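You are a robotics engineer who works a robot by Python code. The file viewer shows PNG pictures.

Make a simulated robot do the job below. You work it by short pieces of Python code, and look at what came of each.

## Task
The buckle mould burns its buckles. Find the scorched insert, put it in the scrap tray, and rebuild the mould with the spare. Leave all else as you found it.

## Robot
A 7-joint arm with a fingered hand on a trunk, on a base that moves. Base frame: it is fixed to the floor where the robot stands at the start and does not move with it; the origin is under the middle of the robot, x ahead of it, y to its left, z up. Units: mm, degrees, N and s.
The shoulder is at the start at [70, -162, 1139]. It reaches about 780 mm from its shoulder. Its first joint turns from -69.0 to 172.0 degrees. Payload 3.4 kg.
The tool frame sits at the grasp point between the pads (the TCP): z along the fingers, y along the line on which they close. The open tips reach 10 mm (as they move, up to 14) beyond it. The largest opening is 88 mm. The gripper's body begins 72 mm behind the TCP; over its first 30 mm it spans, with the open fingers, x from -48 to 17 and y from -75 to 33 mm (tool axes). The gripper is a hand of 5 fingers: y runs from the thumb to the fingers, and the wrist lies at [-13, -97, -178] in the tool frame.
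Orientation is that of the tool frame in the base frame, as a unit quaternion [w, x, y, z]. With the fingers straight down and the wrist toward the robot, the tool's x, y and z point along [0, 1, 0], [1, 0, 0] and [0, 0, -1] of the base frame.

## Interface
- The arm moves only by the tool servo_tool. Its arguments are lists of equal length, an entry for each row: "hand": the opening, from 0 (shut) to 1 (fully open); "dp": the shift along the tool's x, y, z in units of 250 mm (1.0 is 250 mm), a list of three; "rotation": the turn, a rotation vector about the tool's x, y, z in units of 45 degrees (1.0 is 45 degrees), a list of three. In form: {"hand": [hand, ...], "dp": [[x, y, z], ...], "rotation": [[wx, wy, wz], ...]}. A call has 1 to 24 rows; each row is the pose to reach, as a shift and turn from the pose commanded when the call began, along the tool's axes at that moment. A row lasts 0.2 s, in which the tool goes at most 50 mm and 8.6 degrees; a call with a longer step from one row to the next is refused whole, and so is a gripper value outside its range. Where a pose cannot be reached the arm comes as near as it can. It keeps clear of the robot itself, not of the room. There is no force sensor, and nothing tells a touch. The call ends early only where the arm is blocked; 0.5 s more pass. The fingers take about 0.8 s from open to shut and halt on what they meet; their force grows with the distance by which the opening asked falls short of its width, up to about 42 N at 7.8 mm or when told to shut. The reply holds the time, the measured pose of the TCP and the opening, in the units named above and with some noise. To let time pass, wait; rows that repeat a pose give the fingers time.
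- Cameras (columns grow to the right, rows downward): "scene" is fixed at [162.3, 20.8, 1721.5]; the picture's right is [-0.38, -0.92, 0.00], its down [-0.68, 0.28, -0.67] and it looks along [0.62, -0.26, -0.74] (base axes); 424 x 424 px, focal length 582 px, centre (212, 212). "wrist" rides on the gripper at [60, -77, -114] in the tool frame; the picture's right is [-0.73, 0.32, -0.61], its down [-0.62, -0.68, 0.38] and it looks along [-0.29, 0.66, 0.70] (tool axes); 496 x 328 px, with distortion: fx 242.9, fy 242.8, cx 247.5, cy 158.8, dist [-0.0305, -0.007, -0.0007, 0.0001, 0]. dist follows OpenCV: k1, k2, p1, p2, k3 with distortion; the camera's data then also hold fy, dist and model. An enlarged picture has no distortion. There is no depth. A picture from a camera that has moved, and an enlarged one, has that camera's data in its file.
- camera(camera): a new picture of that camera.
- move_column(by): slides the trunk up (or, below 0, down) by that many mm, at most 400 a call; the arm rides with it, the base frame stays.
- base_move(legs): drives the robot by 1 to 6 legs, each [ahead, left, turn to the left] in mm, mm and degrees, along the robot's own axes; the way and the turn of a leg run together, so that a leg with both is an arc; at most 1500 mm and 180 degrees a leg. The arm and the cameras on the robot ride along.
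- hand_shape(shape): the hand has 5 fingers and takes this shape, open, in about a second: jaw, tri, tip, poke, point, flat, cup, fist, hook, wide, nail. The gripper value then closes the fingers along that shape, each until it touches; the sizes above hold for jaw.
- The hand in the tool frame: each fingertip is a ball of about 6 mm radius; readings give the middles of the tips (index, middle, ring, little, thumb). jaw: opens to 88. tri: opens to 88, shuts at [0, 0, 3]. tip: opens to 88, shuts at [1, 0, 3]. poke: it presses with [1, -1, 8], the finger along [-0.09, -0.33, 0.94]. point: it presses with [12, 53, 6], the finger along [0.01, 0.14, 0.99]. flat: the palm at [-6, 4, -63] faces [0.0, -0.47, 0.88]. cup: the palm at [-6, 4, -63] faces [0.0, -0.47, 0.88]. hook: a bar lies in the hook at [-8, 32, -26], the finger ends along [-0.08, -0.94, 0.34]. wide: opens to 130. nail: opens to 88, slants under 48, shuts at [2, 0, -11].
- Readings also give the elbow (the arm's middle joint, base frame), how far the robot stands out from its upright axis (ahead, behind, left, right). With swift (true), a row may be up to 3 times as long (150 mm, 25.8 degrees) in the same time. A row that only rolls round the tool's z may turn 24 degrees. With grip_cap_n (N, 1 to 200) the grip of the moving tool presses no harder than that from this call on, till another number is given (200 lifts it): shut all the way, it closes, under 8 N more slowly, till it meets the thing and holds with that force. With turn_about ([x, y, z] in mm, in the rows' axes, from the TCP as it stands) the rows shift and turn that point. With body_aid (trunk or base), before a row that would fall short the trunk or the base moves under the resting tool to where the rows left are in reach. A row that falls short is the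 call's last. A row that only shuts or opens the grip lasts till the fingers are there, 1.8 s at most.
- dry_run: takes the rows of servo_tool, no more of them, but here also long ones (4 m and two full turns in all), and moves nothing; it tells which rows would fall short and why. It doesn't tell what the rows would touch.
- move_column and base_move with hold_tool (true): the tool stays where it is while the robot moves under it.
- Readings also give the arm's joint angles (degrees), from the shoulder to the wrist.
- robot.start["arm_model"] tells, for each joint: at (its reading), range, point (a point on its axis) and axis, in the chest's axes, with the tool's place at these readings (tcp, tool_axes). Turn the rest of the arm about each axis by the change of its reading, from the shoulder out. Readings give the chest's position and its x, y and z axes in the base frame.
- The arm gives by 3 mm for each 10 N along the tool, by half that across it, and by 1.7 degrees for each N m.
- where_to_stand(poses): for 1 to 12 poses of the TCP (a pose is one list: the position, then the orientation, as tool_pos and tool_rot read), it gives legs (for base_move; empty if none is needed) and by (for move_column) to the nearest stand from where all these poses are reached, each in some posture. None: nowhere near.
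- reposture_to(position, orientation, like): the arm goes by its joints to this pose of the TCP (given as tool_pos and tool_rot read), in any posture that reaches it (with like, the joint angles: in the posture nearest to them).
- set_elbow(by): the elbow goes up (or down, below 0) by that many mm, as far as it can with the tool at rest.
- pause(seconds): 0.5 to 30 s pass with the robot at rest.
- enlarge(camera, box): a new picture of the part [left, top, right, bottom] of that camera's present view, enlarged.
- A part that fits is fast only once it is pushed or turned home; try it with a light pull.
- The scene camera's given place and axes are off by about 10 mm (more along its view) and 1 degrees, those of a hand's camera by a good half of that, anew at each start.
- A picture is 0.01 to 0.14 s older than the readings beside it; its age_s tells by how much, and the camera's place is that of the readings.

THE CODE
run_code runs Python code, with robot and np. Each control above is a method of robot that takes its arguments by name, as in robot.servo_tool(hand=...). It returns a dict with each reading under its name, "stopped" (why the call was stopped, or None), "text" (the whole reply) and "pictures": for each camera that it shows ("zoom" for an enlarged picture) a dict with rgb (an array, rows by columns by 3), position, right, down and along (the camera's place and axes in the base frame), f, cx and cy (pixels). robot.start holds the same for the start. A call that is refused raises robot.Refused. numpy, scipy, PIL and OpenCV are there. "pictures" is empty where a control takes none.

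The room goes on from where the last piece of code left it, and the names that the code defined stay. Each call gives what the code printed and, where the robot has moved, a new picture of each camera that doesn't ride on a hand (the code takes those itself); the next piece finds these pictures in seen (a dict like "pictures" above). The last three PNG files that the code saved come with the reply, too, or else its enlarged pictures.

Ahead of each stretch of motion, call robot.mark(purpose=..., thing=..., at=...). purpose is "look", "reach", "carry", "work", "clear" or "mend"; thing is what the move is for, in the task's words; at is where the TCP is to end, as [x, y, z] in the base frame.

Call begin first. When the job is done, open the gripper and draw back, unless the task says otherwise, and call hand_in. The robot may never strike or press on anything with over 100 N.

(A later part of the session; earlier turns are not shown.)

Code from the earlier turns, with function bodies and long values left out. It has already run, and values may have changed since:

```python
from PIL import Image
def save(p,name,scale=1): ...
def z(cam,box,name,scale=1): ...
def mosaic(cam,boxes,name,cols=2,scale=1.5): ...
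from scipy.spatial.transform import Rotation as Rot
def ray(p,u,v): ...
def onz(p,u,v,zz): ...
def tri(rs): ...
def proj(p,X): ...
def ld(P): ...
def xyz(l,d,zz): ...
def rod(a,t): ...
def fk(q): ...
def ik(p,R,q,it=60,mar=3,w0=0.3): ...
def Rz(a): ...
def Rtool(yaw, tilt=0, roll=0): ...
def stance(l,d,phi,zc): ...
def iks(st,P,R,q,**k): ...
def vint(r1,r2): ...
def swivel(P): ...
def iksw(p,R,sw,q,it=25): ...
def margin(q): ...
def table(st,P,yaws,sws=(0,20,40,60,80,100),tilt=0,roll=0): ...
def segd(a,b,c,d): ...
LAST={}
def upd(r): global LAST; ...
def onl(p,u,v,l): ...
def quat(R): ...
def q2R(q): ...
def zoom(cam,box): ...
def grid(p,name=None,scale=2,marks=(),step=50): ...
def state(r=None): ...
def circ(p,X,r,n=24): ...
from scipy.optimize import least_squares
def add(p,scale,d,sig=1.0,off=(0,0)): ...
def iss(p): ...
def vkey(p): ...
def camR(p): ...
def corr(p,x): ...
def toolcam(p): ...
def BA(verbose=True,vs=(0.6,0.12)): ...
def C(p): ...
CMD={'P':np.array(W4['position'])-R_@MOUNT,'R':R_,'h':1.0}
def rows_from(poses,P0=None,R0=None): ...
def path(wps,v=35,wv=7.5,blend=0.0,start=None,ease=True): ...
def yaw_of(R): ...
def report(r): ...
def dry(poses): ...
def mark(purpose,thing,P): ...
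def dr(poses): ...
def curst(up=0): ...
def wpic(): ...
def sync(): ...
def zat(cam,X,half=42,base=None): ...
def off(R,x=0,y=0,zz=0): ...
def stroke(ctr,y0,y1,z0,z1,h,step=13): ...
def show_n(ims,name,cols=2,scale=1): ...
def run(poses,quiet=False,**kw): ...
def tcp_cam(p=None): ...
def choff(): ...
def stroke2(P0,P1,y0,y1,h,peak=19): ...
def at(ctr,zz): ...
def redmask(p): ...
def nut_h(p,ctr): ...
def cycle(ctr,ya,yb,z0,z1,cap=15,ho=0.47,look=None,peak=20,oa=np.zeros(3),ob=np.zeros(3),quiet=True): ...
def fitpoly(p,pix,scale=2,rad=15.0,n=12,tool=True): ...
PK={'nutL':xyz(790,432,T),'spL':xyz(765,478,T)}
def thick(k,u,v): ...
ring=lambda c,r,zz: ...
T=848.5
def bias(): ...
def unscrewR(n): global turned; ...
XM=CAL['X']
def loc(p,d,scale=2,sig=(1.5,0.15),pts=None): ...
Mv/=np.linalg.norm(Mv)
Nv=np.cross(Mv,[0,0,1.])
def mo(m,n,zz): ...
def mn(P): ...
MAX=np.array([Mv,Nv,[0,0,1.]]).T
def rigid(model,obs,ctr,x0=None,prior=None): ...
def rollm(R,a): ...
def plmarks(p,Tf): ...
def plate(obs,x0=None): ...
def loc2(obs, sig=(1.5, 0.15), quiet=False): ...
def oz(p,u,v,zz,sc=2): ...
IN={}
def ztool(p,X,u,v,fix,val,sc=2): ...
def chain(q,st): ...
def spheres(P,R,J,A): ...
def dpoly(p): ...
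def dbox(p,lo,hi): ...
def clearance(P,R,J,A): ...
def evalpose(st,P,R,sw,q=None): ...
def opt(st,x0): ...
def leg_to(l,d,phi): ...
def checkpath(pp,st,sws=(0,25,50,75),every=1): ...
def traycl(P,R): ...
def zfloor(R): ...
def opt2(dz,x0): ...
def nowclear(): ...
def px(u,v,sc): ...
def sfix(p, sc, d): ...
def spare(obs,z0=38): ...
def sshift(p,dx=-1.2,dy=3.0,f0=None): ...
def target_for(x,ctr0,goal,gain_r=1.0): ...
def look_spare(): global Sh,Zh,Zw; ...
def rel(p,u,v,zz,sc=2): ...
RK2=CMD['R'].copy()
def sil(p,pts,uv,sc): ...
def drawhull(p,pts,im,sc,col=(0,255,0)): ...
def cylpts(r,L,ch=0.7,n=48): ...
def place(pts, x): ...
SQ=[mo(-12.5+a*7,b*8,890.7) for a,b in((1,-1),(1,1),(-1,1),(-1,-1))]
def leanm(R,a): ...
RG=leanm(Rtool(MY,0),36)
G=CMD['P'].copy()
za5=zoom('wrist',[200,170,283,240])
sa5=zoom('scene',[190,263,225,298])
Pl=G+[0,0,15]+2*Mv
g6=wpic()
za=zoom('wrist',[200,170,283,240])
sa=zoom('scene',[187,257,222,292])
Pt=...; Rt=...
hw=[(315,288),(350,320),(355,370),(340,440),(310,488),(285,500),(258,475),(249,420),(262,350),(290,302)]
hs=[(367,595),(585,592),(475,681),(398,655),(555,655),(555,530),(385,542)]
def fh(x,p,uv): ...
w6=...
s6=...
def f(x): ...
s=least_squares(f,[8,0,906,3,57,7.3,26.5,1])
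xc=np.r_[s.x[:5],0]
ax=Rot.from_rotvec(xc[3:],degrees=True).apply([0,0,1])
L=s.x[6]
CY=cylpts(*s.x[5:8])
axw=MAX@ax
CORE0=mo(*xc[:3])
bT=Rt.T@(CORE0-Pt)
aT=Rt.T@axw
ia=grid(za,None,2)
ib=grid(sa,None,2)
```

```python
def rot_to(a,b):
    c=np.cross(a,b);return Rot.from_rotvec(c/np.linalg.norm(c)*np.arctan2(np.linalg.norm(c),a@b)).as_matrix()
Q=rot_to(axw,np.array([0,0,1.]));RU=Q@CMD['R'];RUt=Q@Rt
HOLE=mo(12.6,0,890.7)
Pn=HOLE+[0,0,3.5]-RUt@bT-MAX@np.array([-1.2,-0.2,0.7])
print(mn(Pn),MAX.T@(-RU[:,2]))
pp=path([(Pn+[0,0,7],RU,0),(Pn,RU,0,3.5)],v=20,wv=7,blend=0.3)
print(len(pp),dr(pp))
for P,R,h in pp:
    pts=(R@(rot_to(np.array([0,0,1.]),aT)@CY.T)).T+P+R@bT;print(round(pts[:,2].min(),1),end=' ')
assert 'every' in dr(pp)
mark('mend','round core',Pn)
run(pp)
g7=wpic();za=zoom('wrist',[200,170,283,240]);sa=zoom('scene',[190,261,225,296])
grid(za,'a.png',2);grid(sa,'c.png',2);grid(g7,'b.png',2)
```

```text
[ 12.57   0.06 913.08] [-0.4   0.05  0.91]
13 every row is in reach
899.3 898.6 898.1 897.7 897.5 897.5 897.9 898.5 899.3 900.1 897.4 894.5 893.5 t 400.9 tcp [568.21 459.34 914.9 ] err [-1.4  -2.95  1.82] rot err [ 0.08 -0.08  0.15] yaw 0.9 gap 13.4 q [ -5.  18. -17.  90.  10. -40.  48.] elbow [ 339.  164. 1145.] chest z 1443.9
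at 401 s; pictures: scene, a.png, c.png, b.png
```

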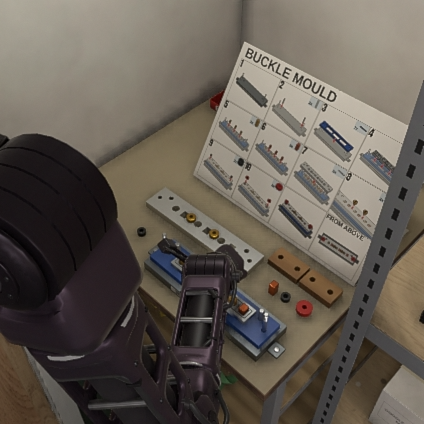

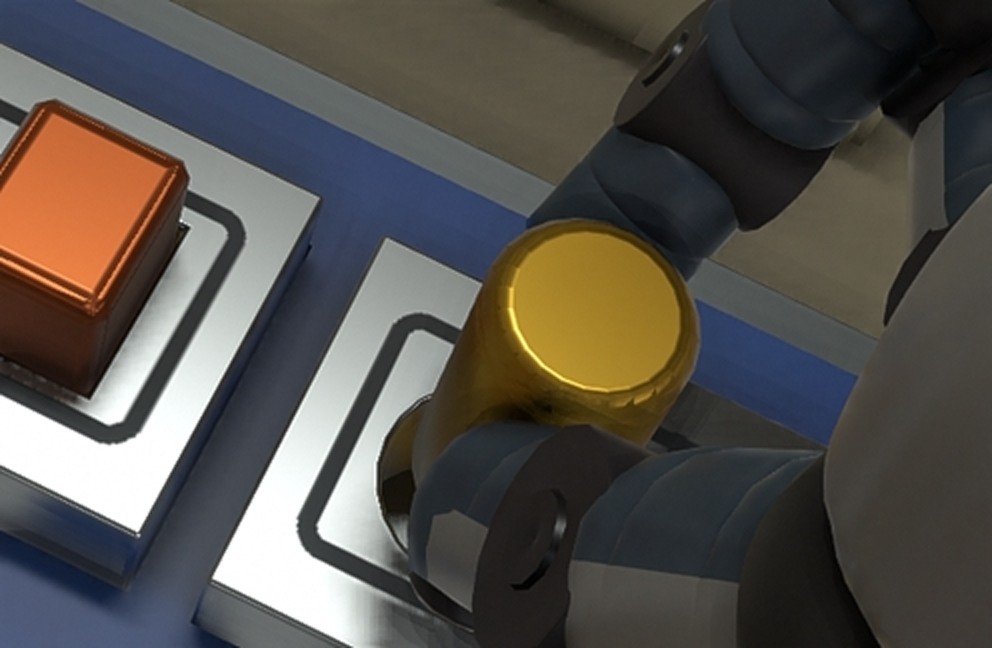

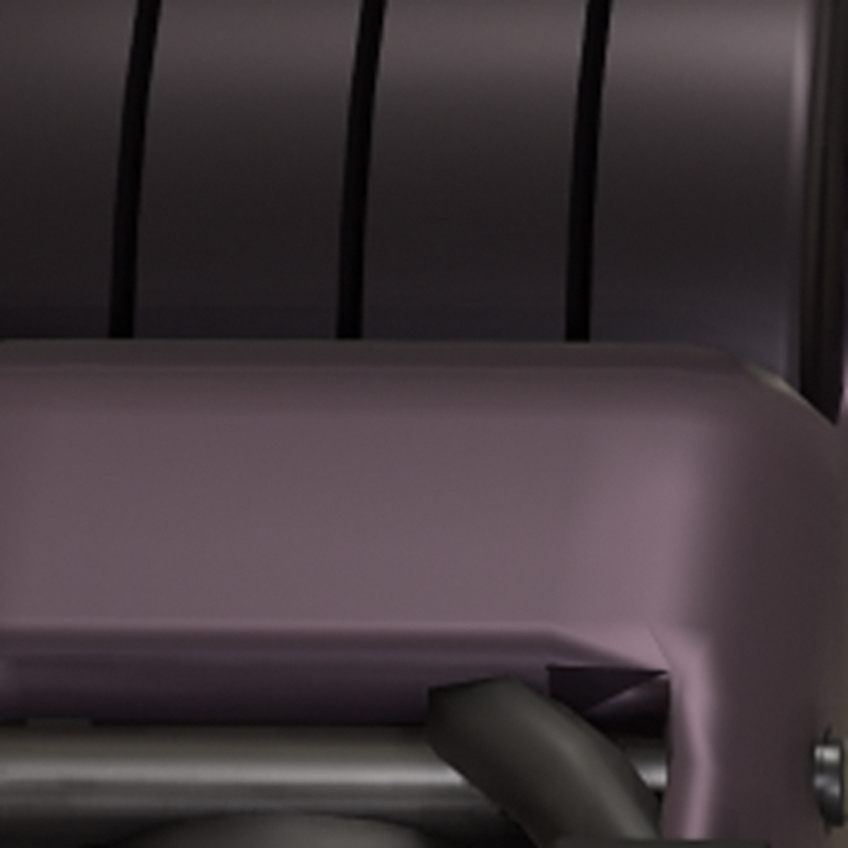

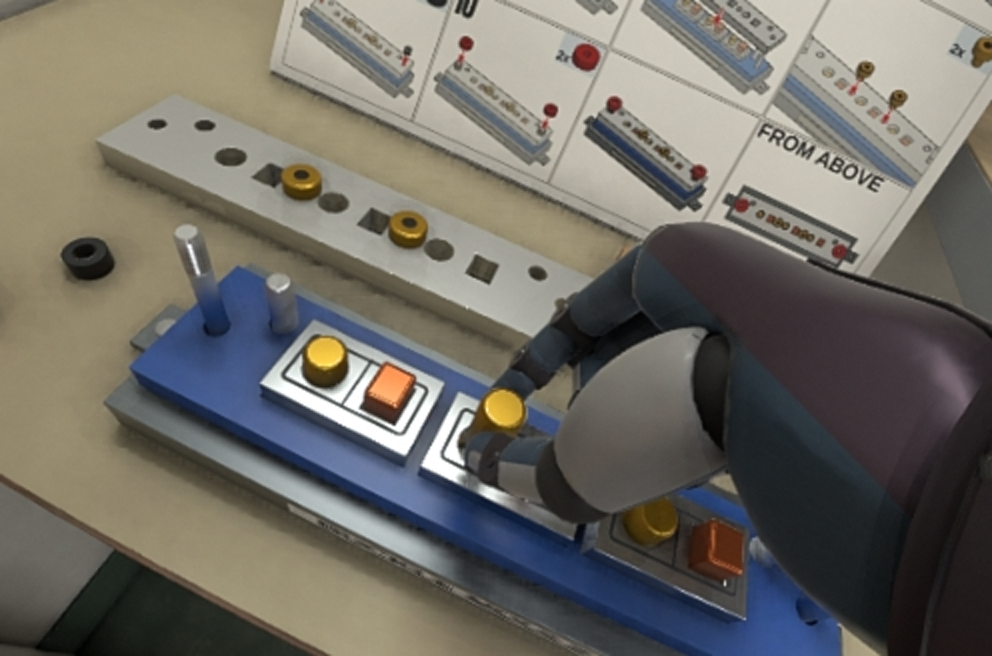

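```python
Pt,Rt=loc2([(za,2,[(IN['2FL'],212,582),(IN['2BL'],385,238),(IN['1FR'],137,533),(IN['1BR'],321,198)]),(g7,2,[(IN['1FL'],261,383),(IN['1BL'],315,321),(XM['blFL'],131,367),(XM['dowL'],278,283),(XM['studL'],187,233),(XM['baFL'],106,404),(IN['3FR'],745,617)])])
s=least_squares(lambda x:fh(np.r_[x,8],za,[(432,395),(400,418),(382,450),(377,490),(385,525),(407,556)]),[12.6,0]);print('hole',s.x,np.abs(s.fun).max())
print('foot',mn(Pt+Rt@bT),'axis',MAX.T@Rt@aT)
def corepts(P,R): return (R@(rot_to(np.array([0,0,1.]),aT)@CY.T)).T+P+R@bT
ia=grid(za,None,2);drawhull(C(za),corepts(Pt,Rt),ia,2);drawhull(C(za),place(cylpts(8,0.01,0),[12.6,0,890.7,0,0,0]),ia,2,(255,0,255));Image.fromarray(ia).save('a.png')
```

```text
loc: shift [-1.16  0.14  2.02] rot [ 0.04 -0.08 -0.07] res 2.7 tcp(mn) [ 10.7   -0.74 915.2 ] bias(mn) [-1.88 -0.8   2.12] rot err [-0.03 -0.03  0.31]
hole [12.98 -0.44] 0.4314042242231011
foot [ 11.92  -0.62 895.62] axis [0. 0. 1.]
at 401 s; pictures: a.png
```

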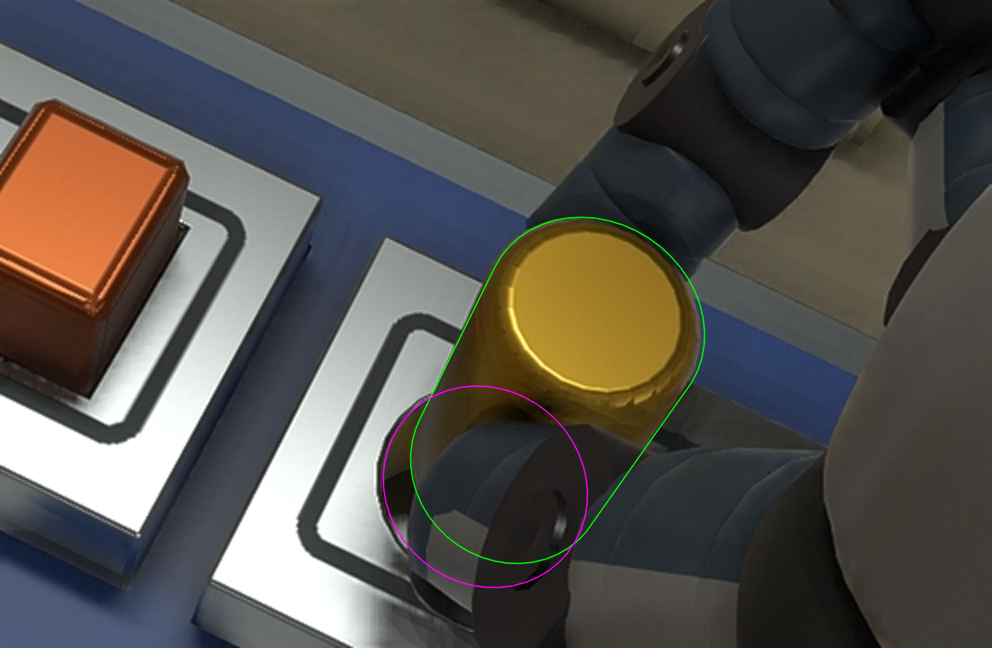

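```python
P1=CMD['P']+0.9*Mv+0.35*Nv-[0,0,3.2]
mark('mend','round core',P1)
run(path([(P1,RU,0)],v=2.5))
g8=wpic();za=zoom('wrist',[200,170,283,240])
grid(za,'a.png',2);grid(g8,'b.png',2)
```

```text
t 401.8 tcp [570.5  461.09 911.7 ] err [-0.01 -1.56  1.82] rot err [-0.03 -0.1   0.12] yaw 0.9 gap 13.5 q [ -4.  18. -17.  90.  10. -40.  48.] elbow [ 339.  168. 1145.] chest z 1443.9
at 402 s; pictures: scene, a.png, b.png
```

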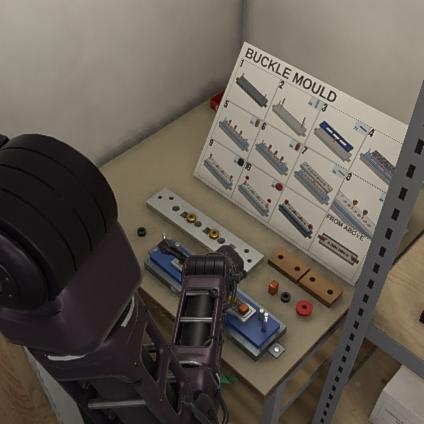

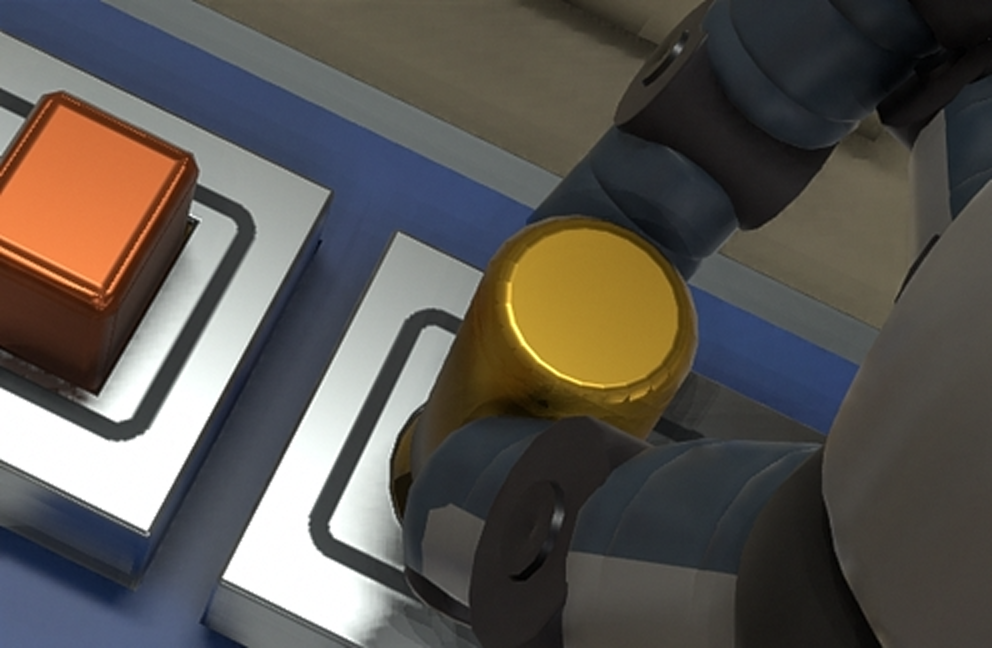

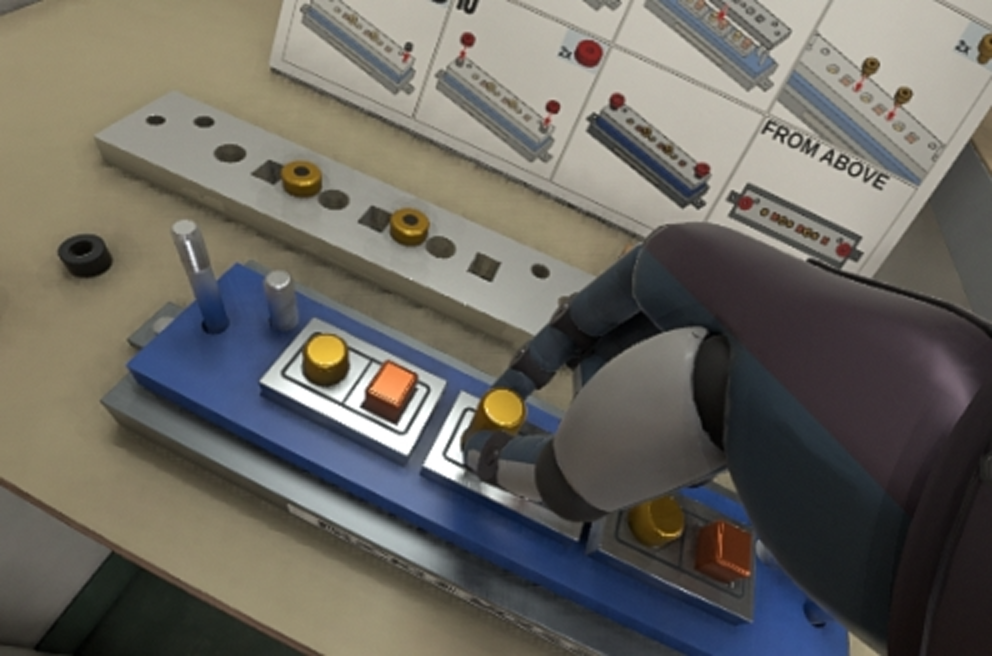

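```python
Pt,Rt=loc2([(za,2,[(IN['2FL'],222,581),(IN['2BL'],397,231),(IN['1FR'],147,533),(IN['1BR'],332,191)]),(g8,2,[(IN['1FL'],260,381),(IN['1BL'],314,318),(XM['blFL'],127,365),(XM['dowL'],277,279),(XM['studL'],183,228),(XM['baFL'],102,402),(IN['3FR'],753,619)])])
s=least_squares(lambda x:fh(np.r_[x,8],za,[(424,405),(402,432),(391,462),(389,490),(394,512),(402,530)]),[12.6,0]);print('hole',s.x,np.abs(s.fun).max())
print('foot',mn(Pt+Rt@bT),'axis',MAX.T@Rt@aT)
ia=grid(za,None,2);drawhull(C(za),corepts(Pt,Rt),ia,2);drawhull(C(za),place(cylpts(8,0.01,0),[12.6,0,890.7,0,0,0]),ia,2,(255,0,255));Image.fromarray(ia).save('a.png')
```

```text
loc: shift [0.37 1.28 0.74] rot [ 0.04 -0.09 -0.06] res 2.5 tcp(mn) [ 11.5    0.08 911.94] bias(mn) [-1.98 -0.33  2.06] rot err [-0.04 -0.09  0.24]
hole [12.94 -0.52] 0.26066238719457147
foot [ 12.7    0.21 892.36] axis [0. 0. 1.]
at 402 s; pictures: a.png
```

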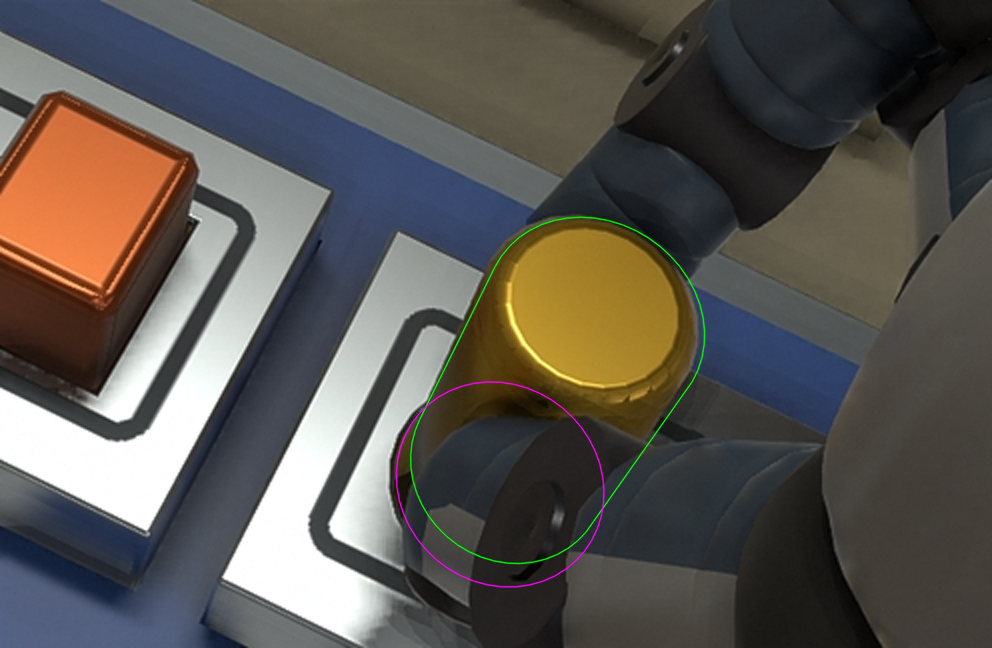

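```python
P1=CMD['P']-0.4*Nv-[0,0,0.5];P2=P1-[0,0,5]
mark('mend','round core',P2)
run(path([(P1,RU,0,1),(P2,RU,0,1.8)]))
g9=wpic();za=zoom('wrist',[200,170,283,240]);print(LAST['fingertips'])
grid(za,'a.png',2)
```

```text
t 403.0 tcp [569.63 460.83 907.4 ] err [-0.88 -1.43  3.02] rot err [-0.03 -0.1   0.12] yaw 0.9 gap 13.5 q [ -4.  18. -17.  88.  10. -38.  48.] elbow [ 343.  167. 1145.] chest z 1443.9
[[0.0, 11.1, 3.4], [-7.3, -1.9, -50.1], [-21.2, -4.0, -54.6], [-31.4, -5.0, -58.9], [-0.4, -10.5, 2.2]]
at 403 s; pictures: scene, a.png
```

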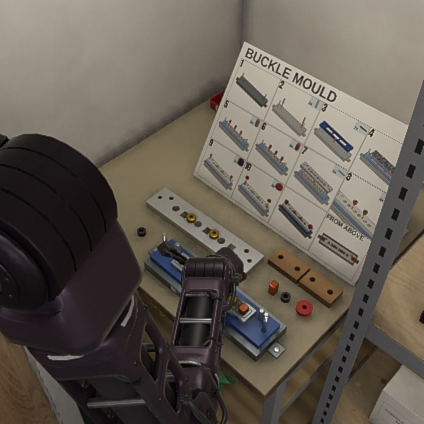

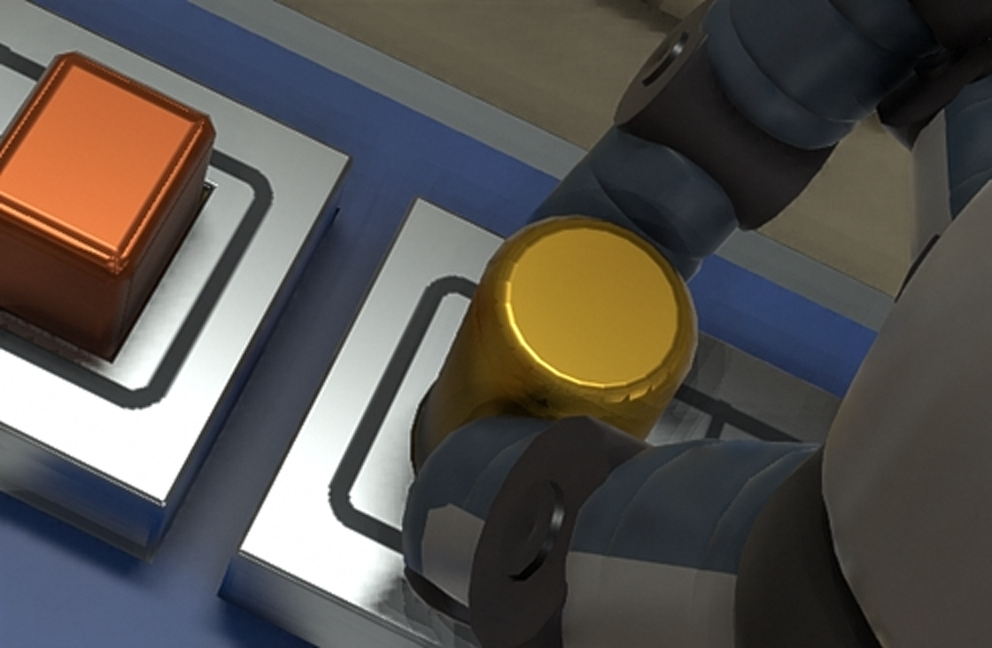

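```python
grid(g9,'b.png',2)
Pt,Rt=loc2([(za,2,[(IN['2FL'],239,551),(IN['2BL'],415,197),(IN['1FR'],163,502),(IN['1BR'],351,157)])])
print('foot',mn(Pt+Rt@bT),'axis',MAX.T@Rt@aT)
ia=grid(za,None,2);drawhull(C(za),corepts(Pt,Rt),ia,2);drawhull(C(za),place(cylpts(8,0.01,0),[12.6,0,890.7,0,0,0]),ia,2,(255,0,255));Image.fromarray(ia).save('a.png')
```

```text
loc: shift [0.83 1.   1.05] rot [ 0.02 -0.02 -0.05] res 3.0 tcp(mn) [ 11.89  -0.3  906.64] bias(mn) [-1.58 -0.31  2.26] rot err [-0.09 -0.24  0.23]
foot [ 13.04  -0.16 887.06] axis [ 0. -0.  1.]
at 403 s; pictures: b.png, a.png
```

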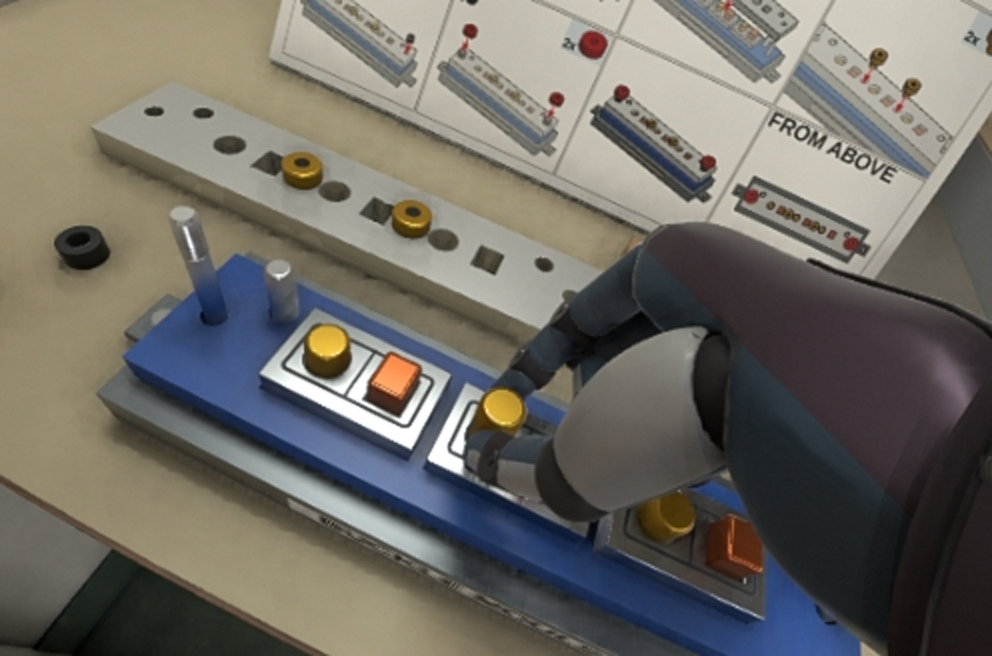

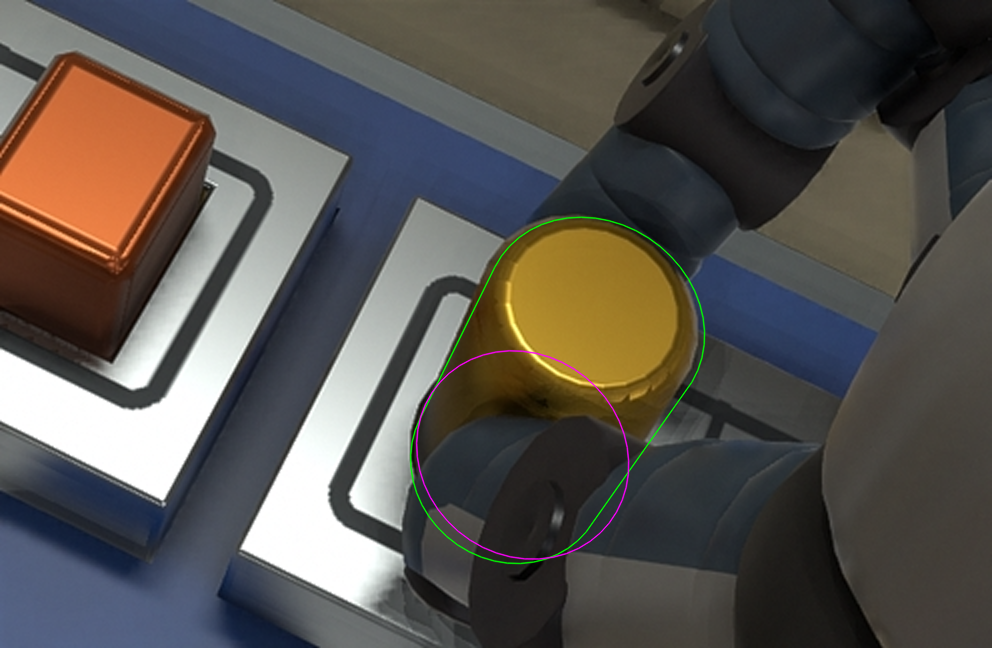

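```python
P2=CMD['P']-0.25*Mv-[0,0,4.8]
mark('mend','round core',P2)
run(path([(P2,RU,0)],v=2.5),quiet=True)
zb=zoom('wrist',[200,170,283,240])
mark('clear','round core',P2+[0,0,25])
run([(P2,RU,0.3)],quiet=True)
zc=zoom('wrist',[200,170,283,240])
show_n([zb,zc],'a.png',2,1);report(LAST)
```

```text
t 405.4 tcp [570.52 459.8  901.  ] err [ 0.26 -2.46  1.42] rot err [-0.03 -0.1   0.12] yaw 0.9 gap 28.0 q [ -4.  18. -17.  87.   9. -38.  48.] elbow [ 344.  164. 1145.] chest z 1443.9
at 405 s; pictures: scene, a.png
```

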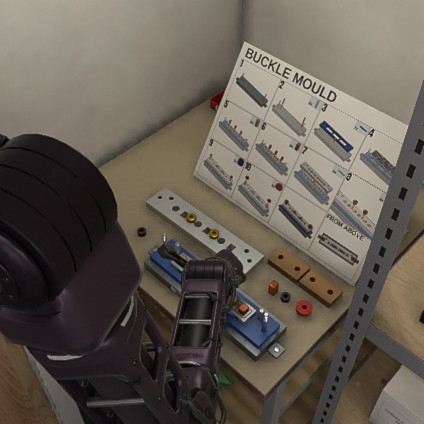

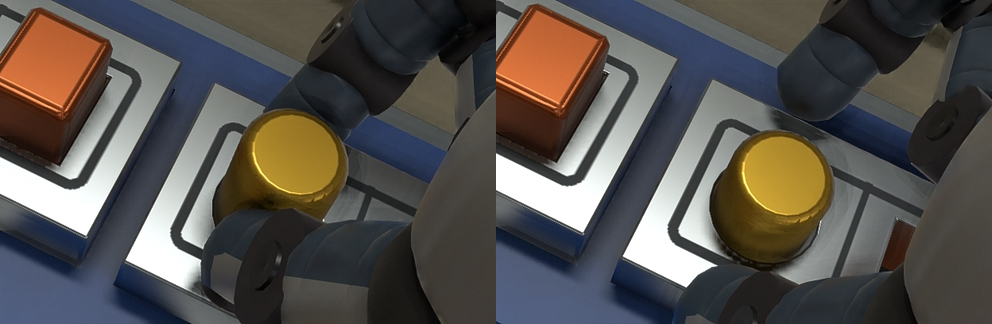

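```python
Gs=at(PK['sq_cmd'],873.0)+0.5*Mv
P0=CMD['P'].copy()
mark('reach','square core',Gs)
run(path([(P0+[0,0,26],RU,0.3,16),(at(P0+0.5*(Gs-P0),928),leanm(RK2,-8),0.3),(Gs+[0,0,24],RK2,0.3),(Gs,RK2,0.3,10)],v=32,blend=0.6))
g10=wpic();za=zoom('wrist',[200,170,283,240]);sa=zoom('scene',[255,270,290,305])
grid(za,'a.png',2);grid(sa,'c.png',2);grid(g10,'b.png',2)
```

```text
t 407.8 tcp [489.22 543.93 873.7 ] err [ 0.72 -3.08  0.7 ] rot err [-0.05  0.29  0.1 ] yaw -0.7 gap 28.4 q [  8.  17. -16.  68.  -9. -41.  46.] elbow [ 371.  223. 1153.] chest z 1443.9
at 408 s; pictures: scene, a.png, c.png, b.png
```

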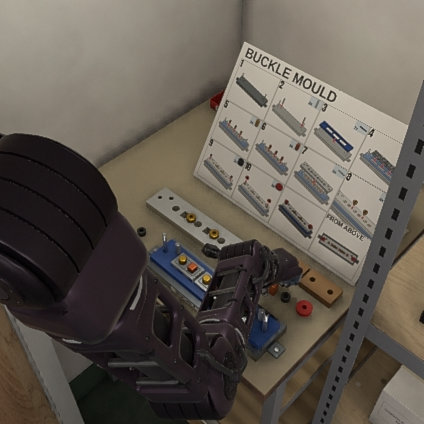

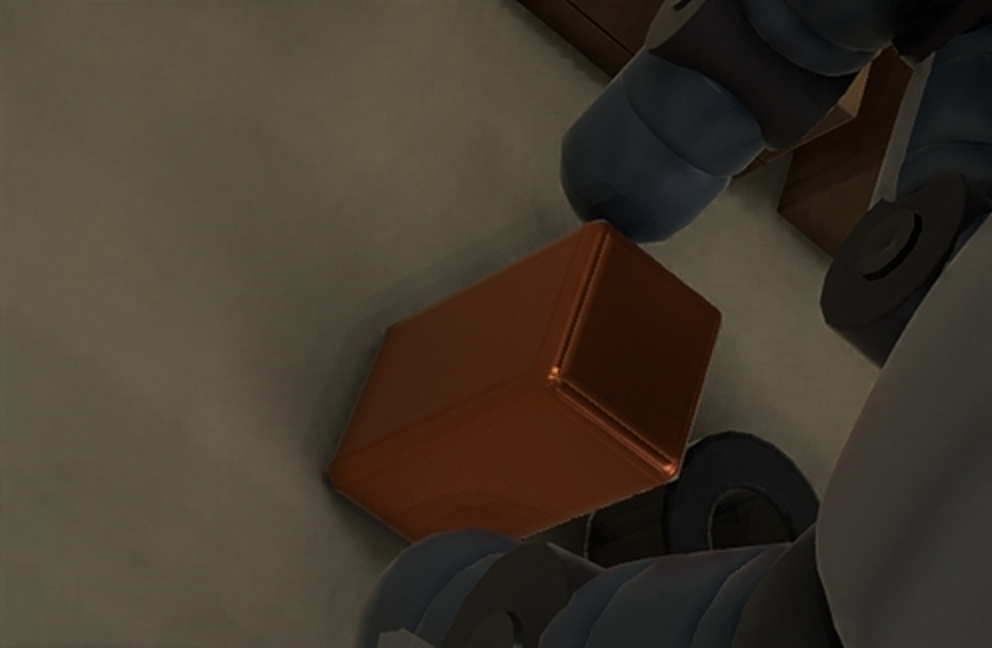

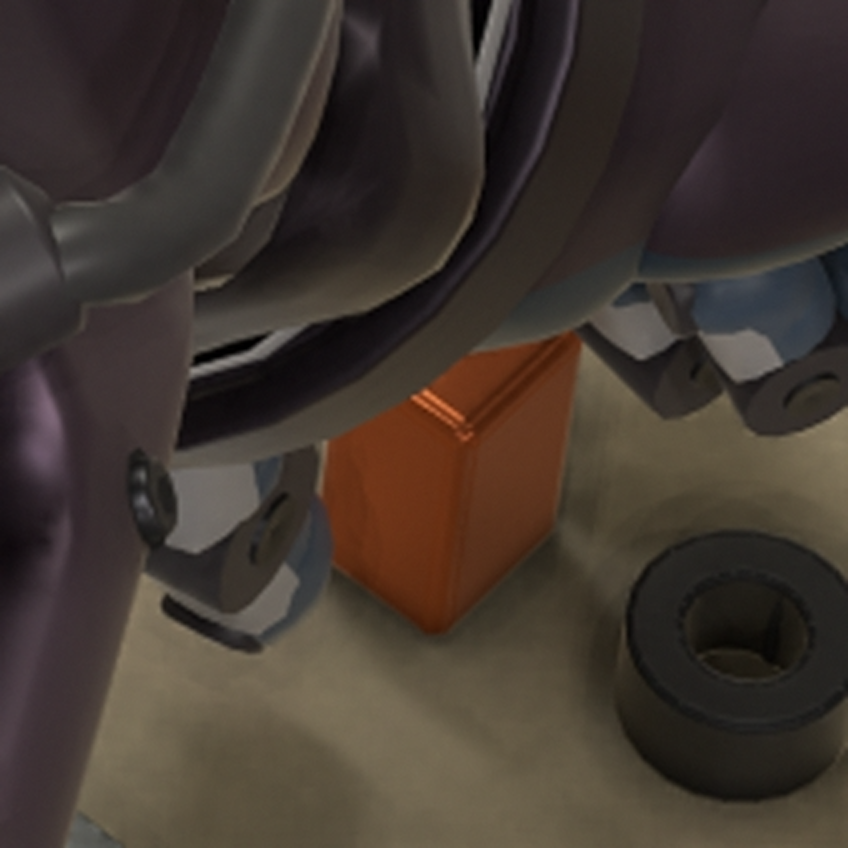

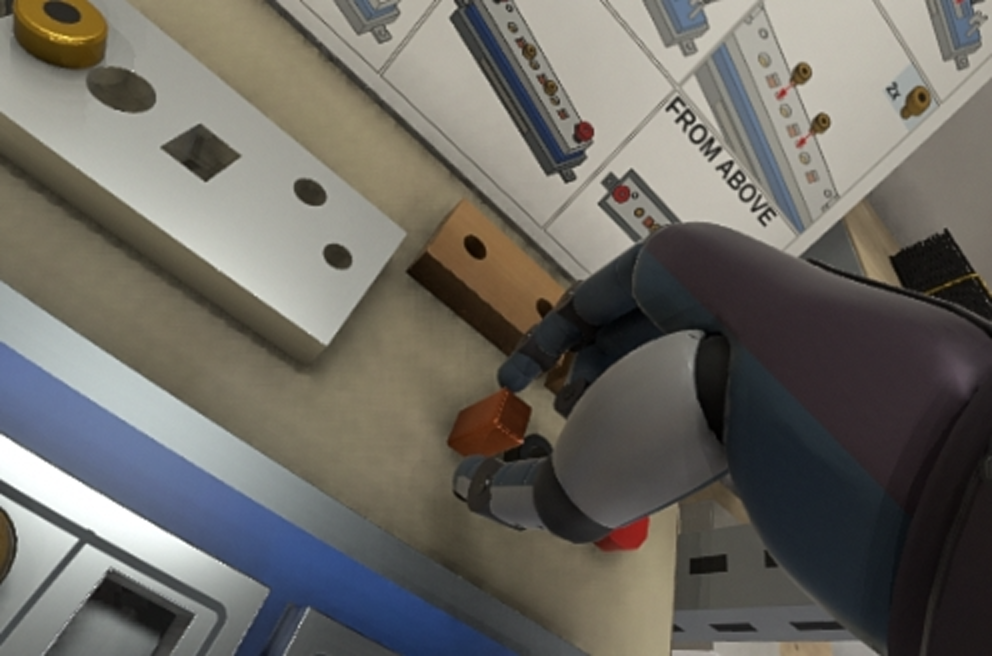

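```python
def boxpts(a,b,L,ch=0.7):
    o=[]
    for sx in(-1,1):
        for sy in(-1,1):
            for z,zz in((0,ch),(L,L-ch)):
                o+=[[sx*(a/2-ch),sy*(b/2-ch),z],[sx*a/2,sy*(b/2-ch),zz],[sx*(a/2-ch),sy*b/2,zz]]
    return np.array(o)
Pt,Rt=loc2([(g10,2,[(IN['2BR'],270,592),(IN['3BL'],311,607),(SQ[1],111,567),(SQ[2],195,616)]),(za,2,[])])
w10=[(590,222),(604,220),(660,264),(720,312),(720,325),(700,400),(678,475),(600,510),(525,538),(405,537),(335,490),(329,470),(360,395),(386,330),(490,275)]
s10=[(583,340),(572,430),(557,525),(500,578),(445,628),(425,630),(380,600),(335,570),(327,450)]
def f(x):
    b=place(boxpts(x[3],x[4],x[5]),[x[0],x[1],T,0,0,x[2]]);q=dict(C(sa));q['cx']+=x[6]-6.3;q['cy']+=x[7]+3.9
    return np.r_[sil(q,b,s10,2),sil(C(za),b,w10,2),x[6:8]*0.3,(x[5]-27)*1]
m0=mn(Pt)
s=least_squares(f,[m0[0],m0[1],0,12.5,14.5,27,0,0]);print(s.x,s.cost,s.fun.round(1))
ctr=mo(s.x[0],s.x[1],T+s.x[5]);print('top centre in tool',Rt.T@(ctr-Pt),'tool yaw in mould',np.degrees(np.arctan2((MAX.T@Rt[:,0])[1],(MAX.T@Rt[:,0])[0])))
ia=grid(za,None,2);drawhull(C(za),place(boxpts(*s.x[3:6]),[s.x[0],s.x[1],T,0,0,s.x[2]]),ia,2);Image.fromarray(ia).save('a.png');xs=s.x.copy()
```

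```text
loc: shift [ 0.02  1.42 -0.77] rot [ 0.04 -0.01 -0.01] res 2.1 tcp(mn) [-68.82  85.96 871.56] bias(mn) [-1.41  0.13 -1.44] rot err [-0.15  0.17  0.11]
[-70.36  87.9   -0.92  12.52  14.79  26.09   5.89  -2.72] 9.266327990261443 [-0.2  1.3  1.3 -0.6 -1.7 -1.   0.4  1.8 -0.5 -0.3 -0.2 -0.3 -0.3 -0.2
  0.6  0.4 -0.2 -0.4 -0.5  0.2  0.3  0.3  0.8 -0.7  1.8 -0.8 -0.9]
top centre in tool [-1.53  2.04 -2.95] tool yaw in mould -0.1120068012455588
at 408 s; pictures: a.png
```

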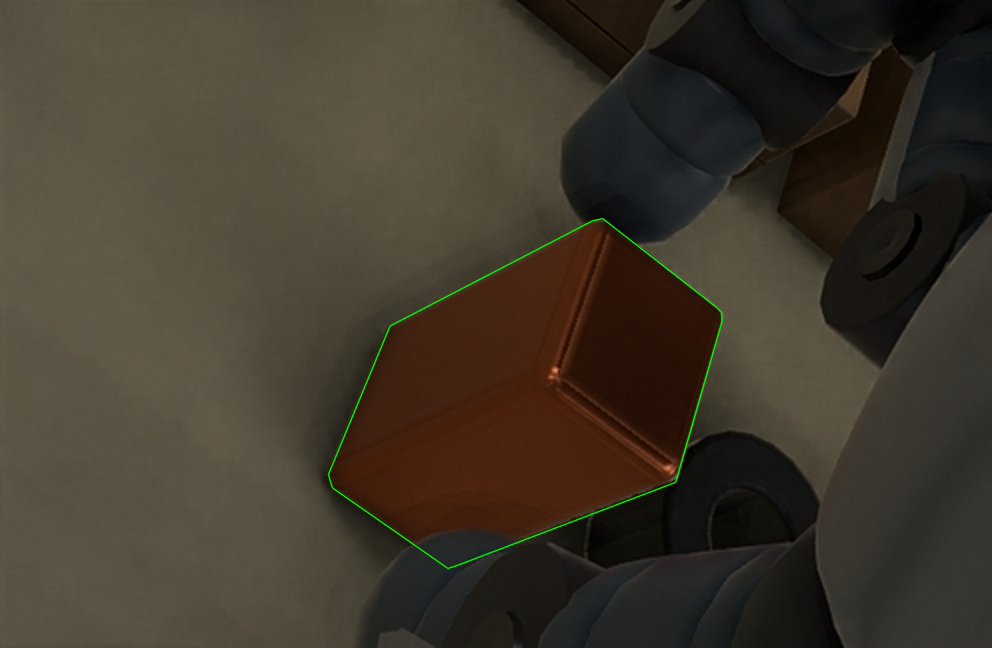

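```python
G=CMD['P']-1.9*Mv+2.0*Nv-[0,0,0.5]
mark('reach','square core',G)
run([(G,RK2,0.27),(G,RK2,0.24),(G,RK2,0.0)],grip_cap_n=10)
print(LAST['fingertips']);zb=zoom('wrist',[200,170,283,240])
assert 11<LAST['finger_gap']<16
Pa=mo(-12.5+1.4,-0.6,921)
mark('carry','square core',Pa)
run(path([(G+[0,0,30],RK2,0,22),(at(G+0.15*(Pa-G),934),RK2,0),(at(G+0.85*(Pa-G),934),RK2,0),(Pa+[0,0,5],RK2,0,20),(Pa,RK2,0,4)],v=32,blend=0.4))
g11=wpic();za=zoom('wrist',[200,170,283,240]);sa=zoom('scene',[197,262,232,297])
grid(za,'a.png',2);grid(sa,'c.png',2);grid(g11,'b.png',2)
```

```text
t 409.6 tcp [487.47 546.44 873.4 ] err [ 0.9  -2.54  0.9 ] rot err [-0.05  0.29 -0.02] yaw -0.8 gap 11.5 q [  8.  17. -16.  67.  -8. -40.  46.] elbow [ 371.  228. 1153.] chest z 1443.9
[[1.7, 11.0, 3.3], [-7.1, -3.5, -44.0], [-21.0, -6.1, -51.0], [-29.6, -6.5, -55.1], [-0.2, -12.4, 1.6]]
t 411.6 tcp [546.08 458.59 923.8 ] err [ 0.14 -2.73  2.8 ] rot err [-0.05  0.29 -0.02] yaw -0.8 gap 11.1 q [ -4.  13. -20.  96. -18. -60.  51.] elbow [ 369.  155. 1139.] chest z 1443.6
at 412 s; pictures: scene, a.png, c.png, b.png
```

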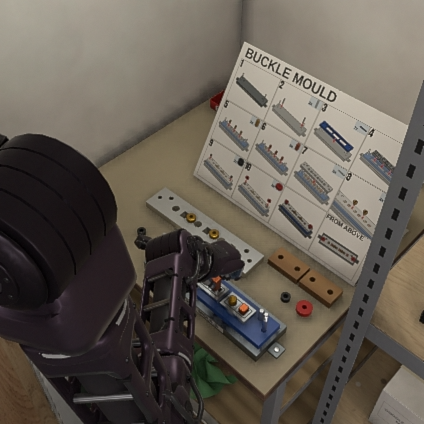

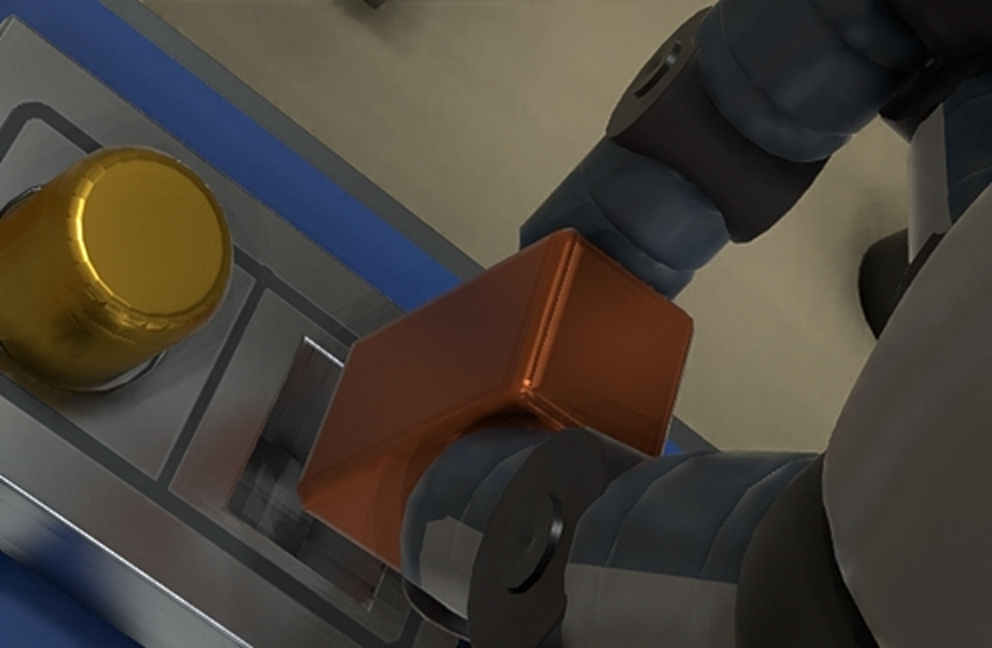

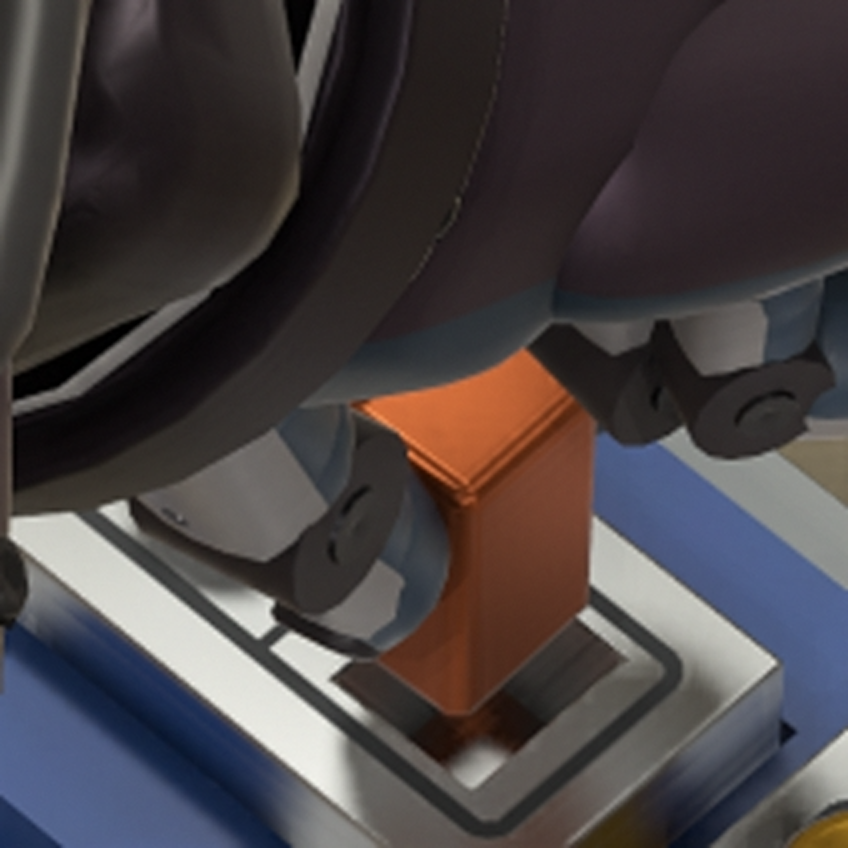

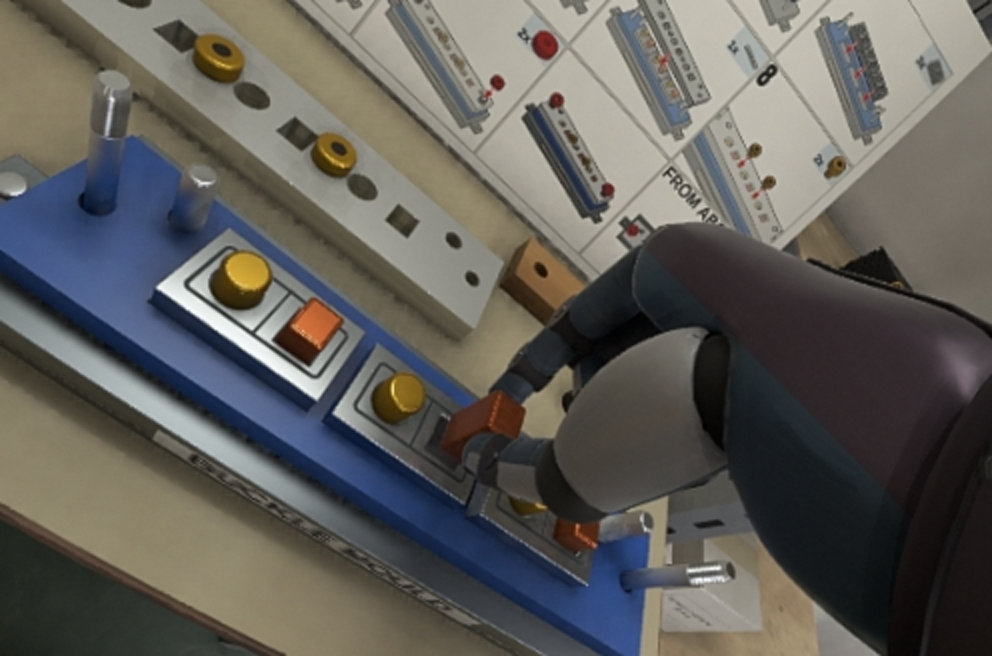

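```python
Pt,Rt=loc2([(za,2,[(SQ[0],225,510),(SQ[1],305,337),(SQ[3],369,611),(IN['2BL'],12,15)]),(g11,2,[(IN['2FL'],332,411),(IN['1FL'],157,286),(IN['1BL'],230,229),(XM['dowL'],201,176),(XM['studR'],727,572),(IN['3FR'],589,585)])])
sfix(sa,2,[(SQ[0],331,678),(SQ[3],475,790),(SQ[2],627,659),(IN['2BR'],780,663)])
print('hole by wrist',[oz(za,u,v,890.7)[:2].round(2) for u,v in((225,510),(305,337),(369,611))])
print('hole by scene',[oz(sa,u,v,890.7)[:2].round(2) for u,v in((331,678),(475,790),(627,659))])
w11=[(568,229),(578,231),(635,272),(690,316),(693,326),(680,390),(665,455),(400,570),(350,540),(304,508),(299,490),(328,415),(356,343),(460,287)]
s11=[(595,420),(592,510),(588,603),(530,660),(472,712),(445,714),(410,685),(378,658),(560,380),(528,350)]
def f(x):
    b=place(boxpts(*x[6:10]),x[:6]);return np.r_[sil(C(sa),b,s11,2),sil(C(za),b,w11,2),(x[6:10]-[12.9,14.9,27,0.8])*[4,4,2,3]]
s=least_squares(f,[-12.5,0,898,0,0,0,12.9,14.9,27,0.8]);print(s.x,s.cost,s.fun.round(1));xs=s.x.copy()
BX=boxpts(*xs[6:10]);BXT=(Rt.T@(place(BX,xs[:6])-Pt).T).T;bT=Rt.T@(mo(*xs[:3])-Pt)
ia=grid(za,None,2);ib=grid(sa,None,2)
for p,im in((za,ia),(sa,ib)):
    drawhull(C(p),place(BX,xs[:6]),im,2);drawhull(C(p),np.array(SQ),im,2,(255,0,255))
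Image.fromarray(ia).save('a.png');Image.fromarray(ib).save('c.png')
# seated round core
rd=[(130,146),(175,158),(215,198),(234,255),(222,305),(195,335),(85,158),(50,180)]
s2=least_squares(lambda x:sil(C(za),place(CY,[x[0],x[1],x[2],0,0,0]),rd,2).tolist()+[(x[0]-12.7)*3,x[1]*3],[12.6,0,875]);print('round core',s2.x,'top',s2.x[2]+26.9,np.abs(s2.fun).max())
```

```text
loc: shift [-0.67  0.24 -0.43] rot [ 0.06 -0.01 -0.01] res 1.7 tcp(mn) [-12.17  -1.66 923.1 ] bias(mn) [-1.07 -1.06  2.1 ] rot err [-0.15  0.07  0.02]
scene fix [-6.89  3.92] res 1.28
hole by wrist [array([-5.5 , -8.09]), array([-5.48,  8.07]), array([-19.73,  -8.07])]
hole by scene [array([-5.36, -8.12]), array([-19.53,  -7.84]), array([-19.59,   8.06])]
[-12.45  -1.74 899.67   1.89   0.85  -0.94  12.75  14.68  26.24   0.27] 43.348746753825836 [ 2.2 -0.6 -0.7  0.7  0.1  0.8 -0.  -1.  -5.4 -3.   1.1  2.3  3.1  2.2
 -0.9 -2.2  0.4 -1.1  0.5  0.2 -1.9 -0.2  1.5 -0.7 -0.6 -0.9 -1.5 -1.6]
round core [ 12.81  -0.05 874.7 ] top 901.5998078755014 1.1768442227989624
at 412 s; pictures: a.png, c.png
```

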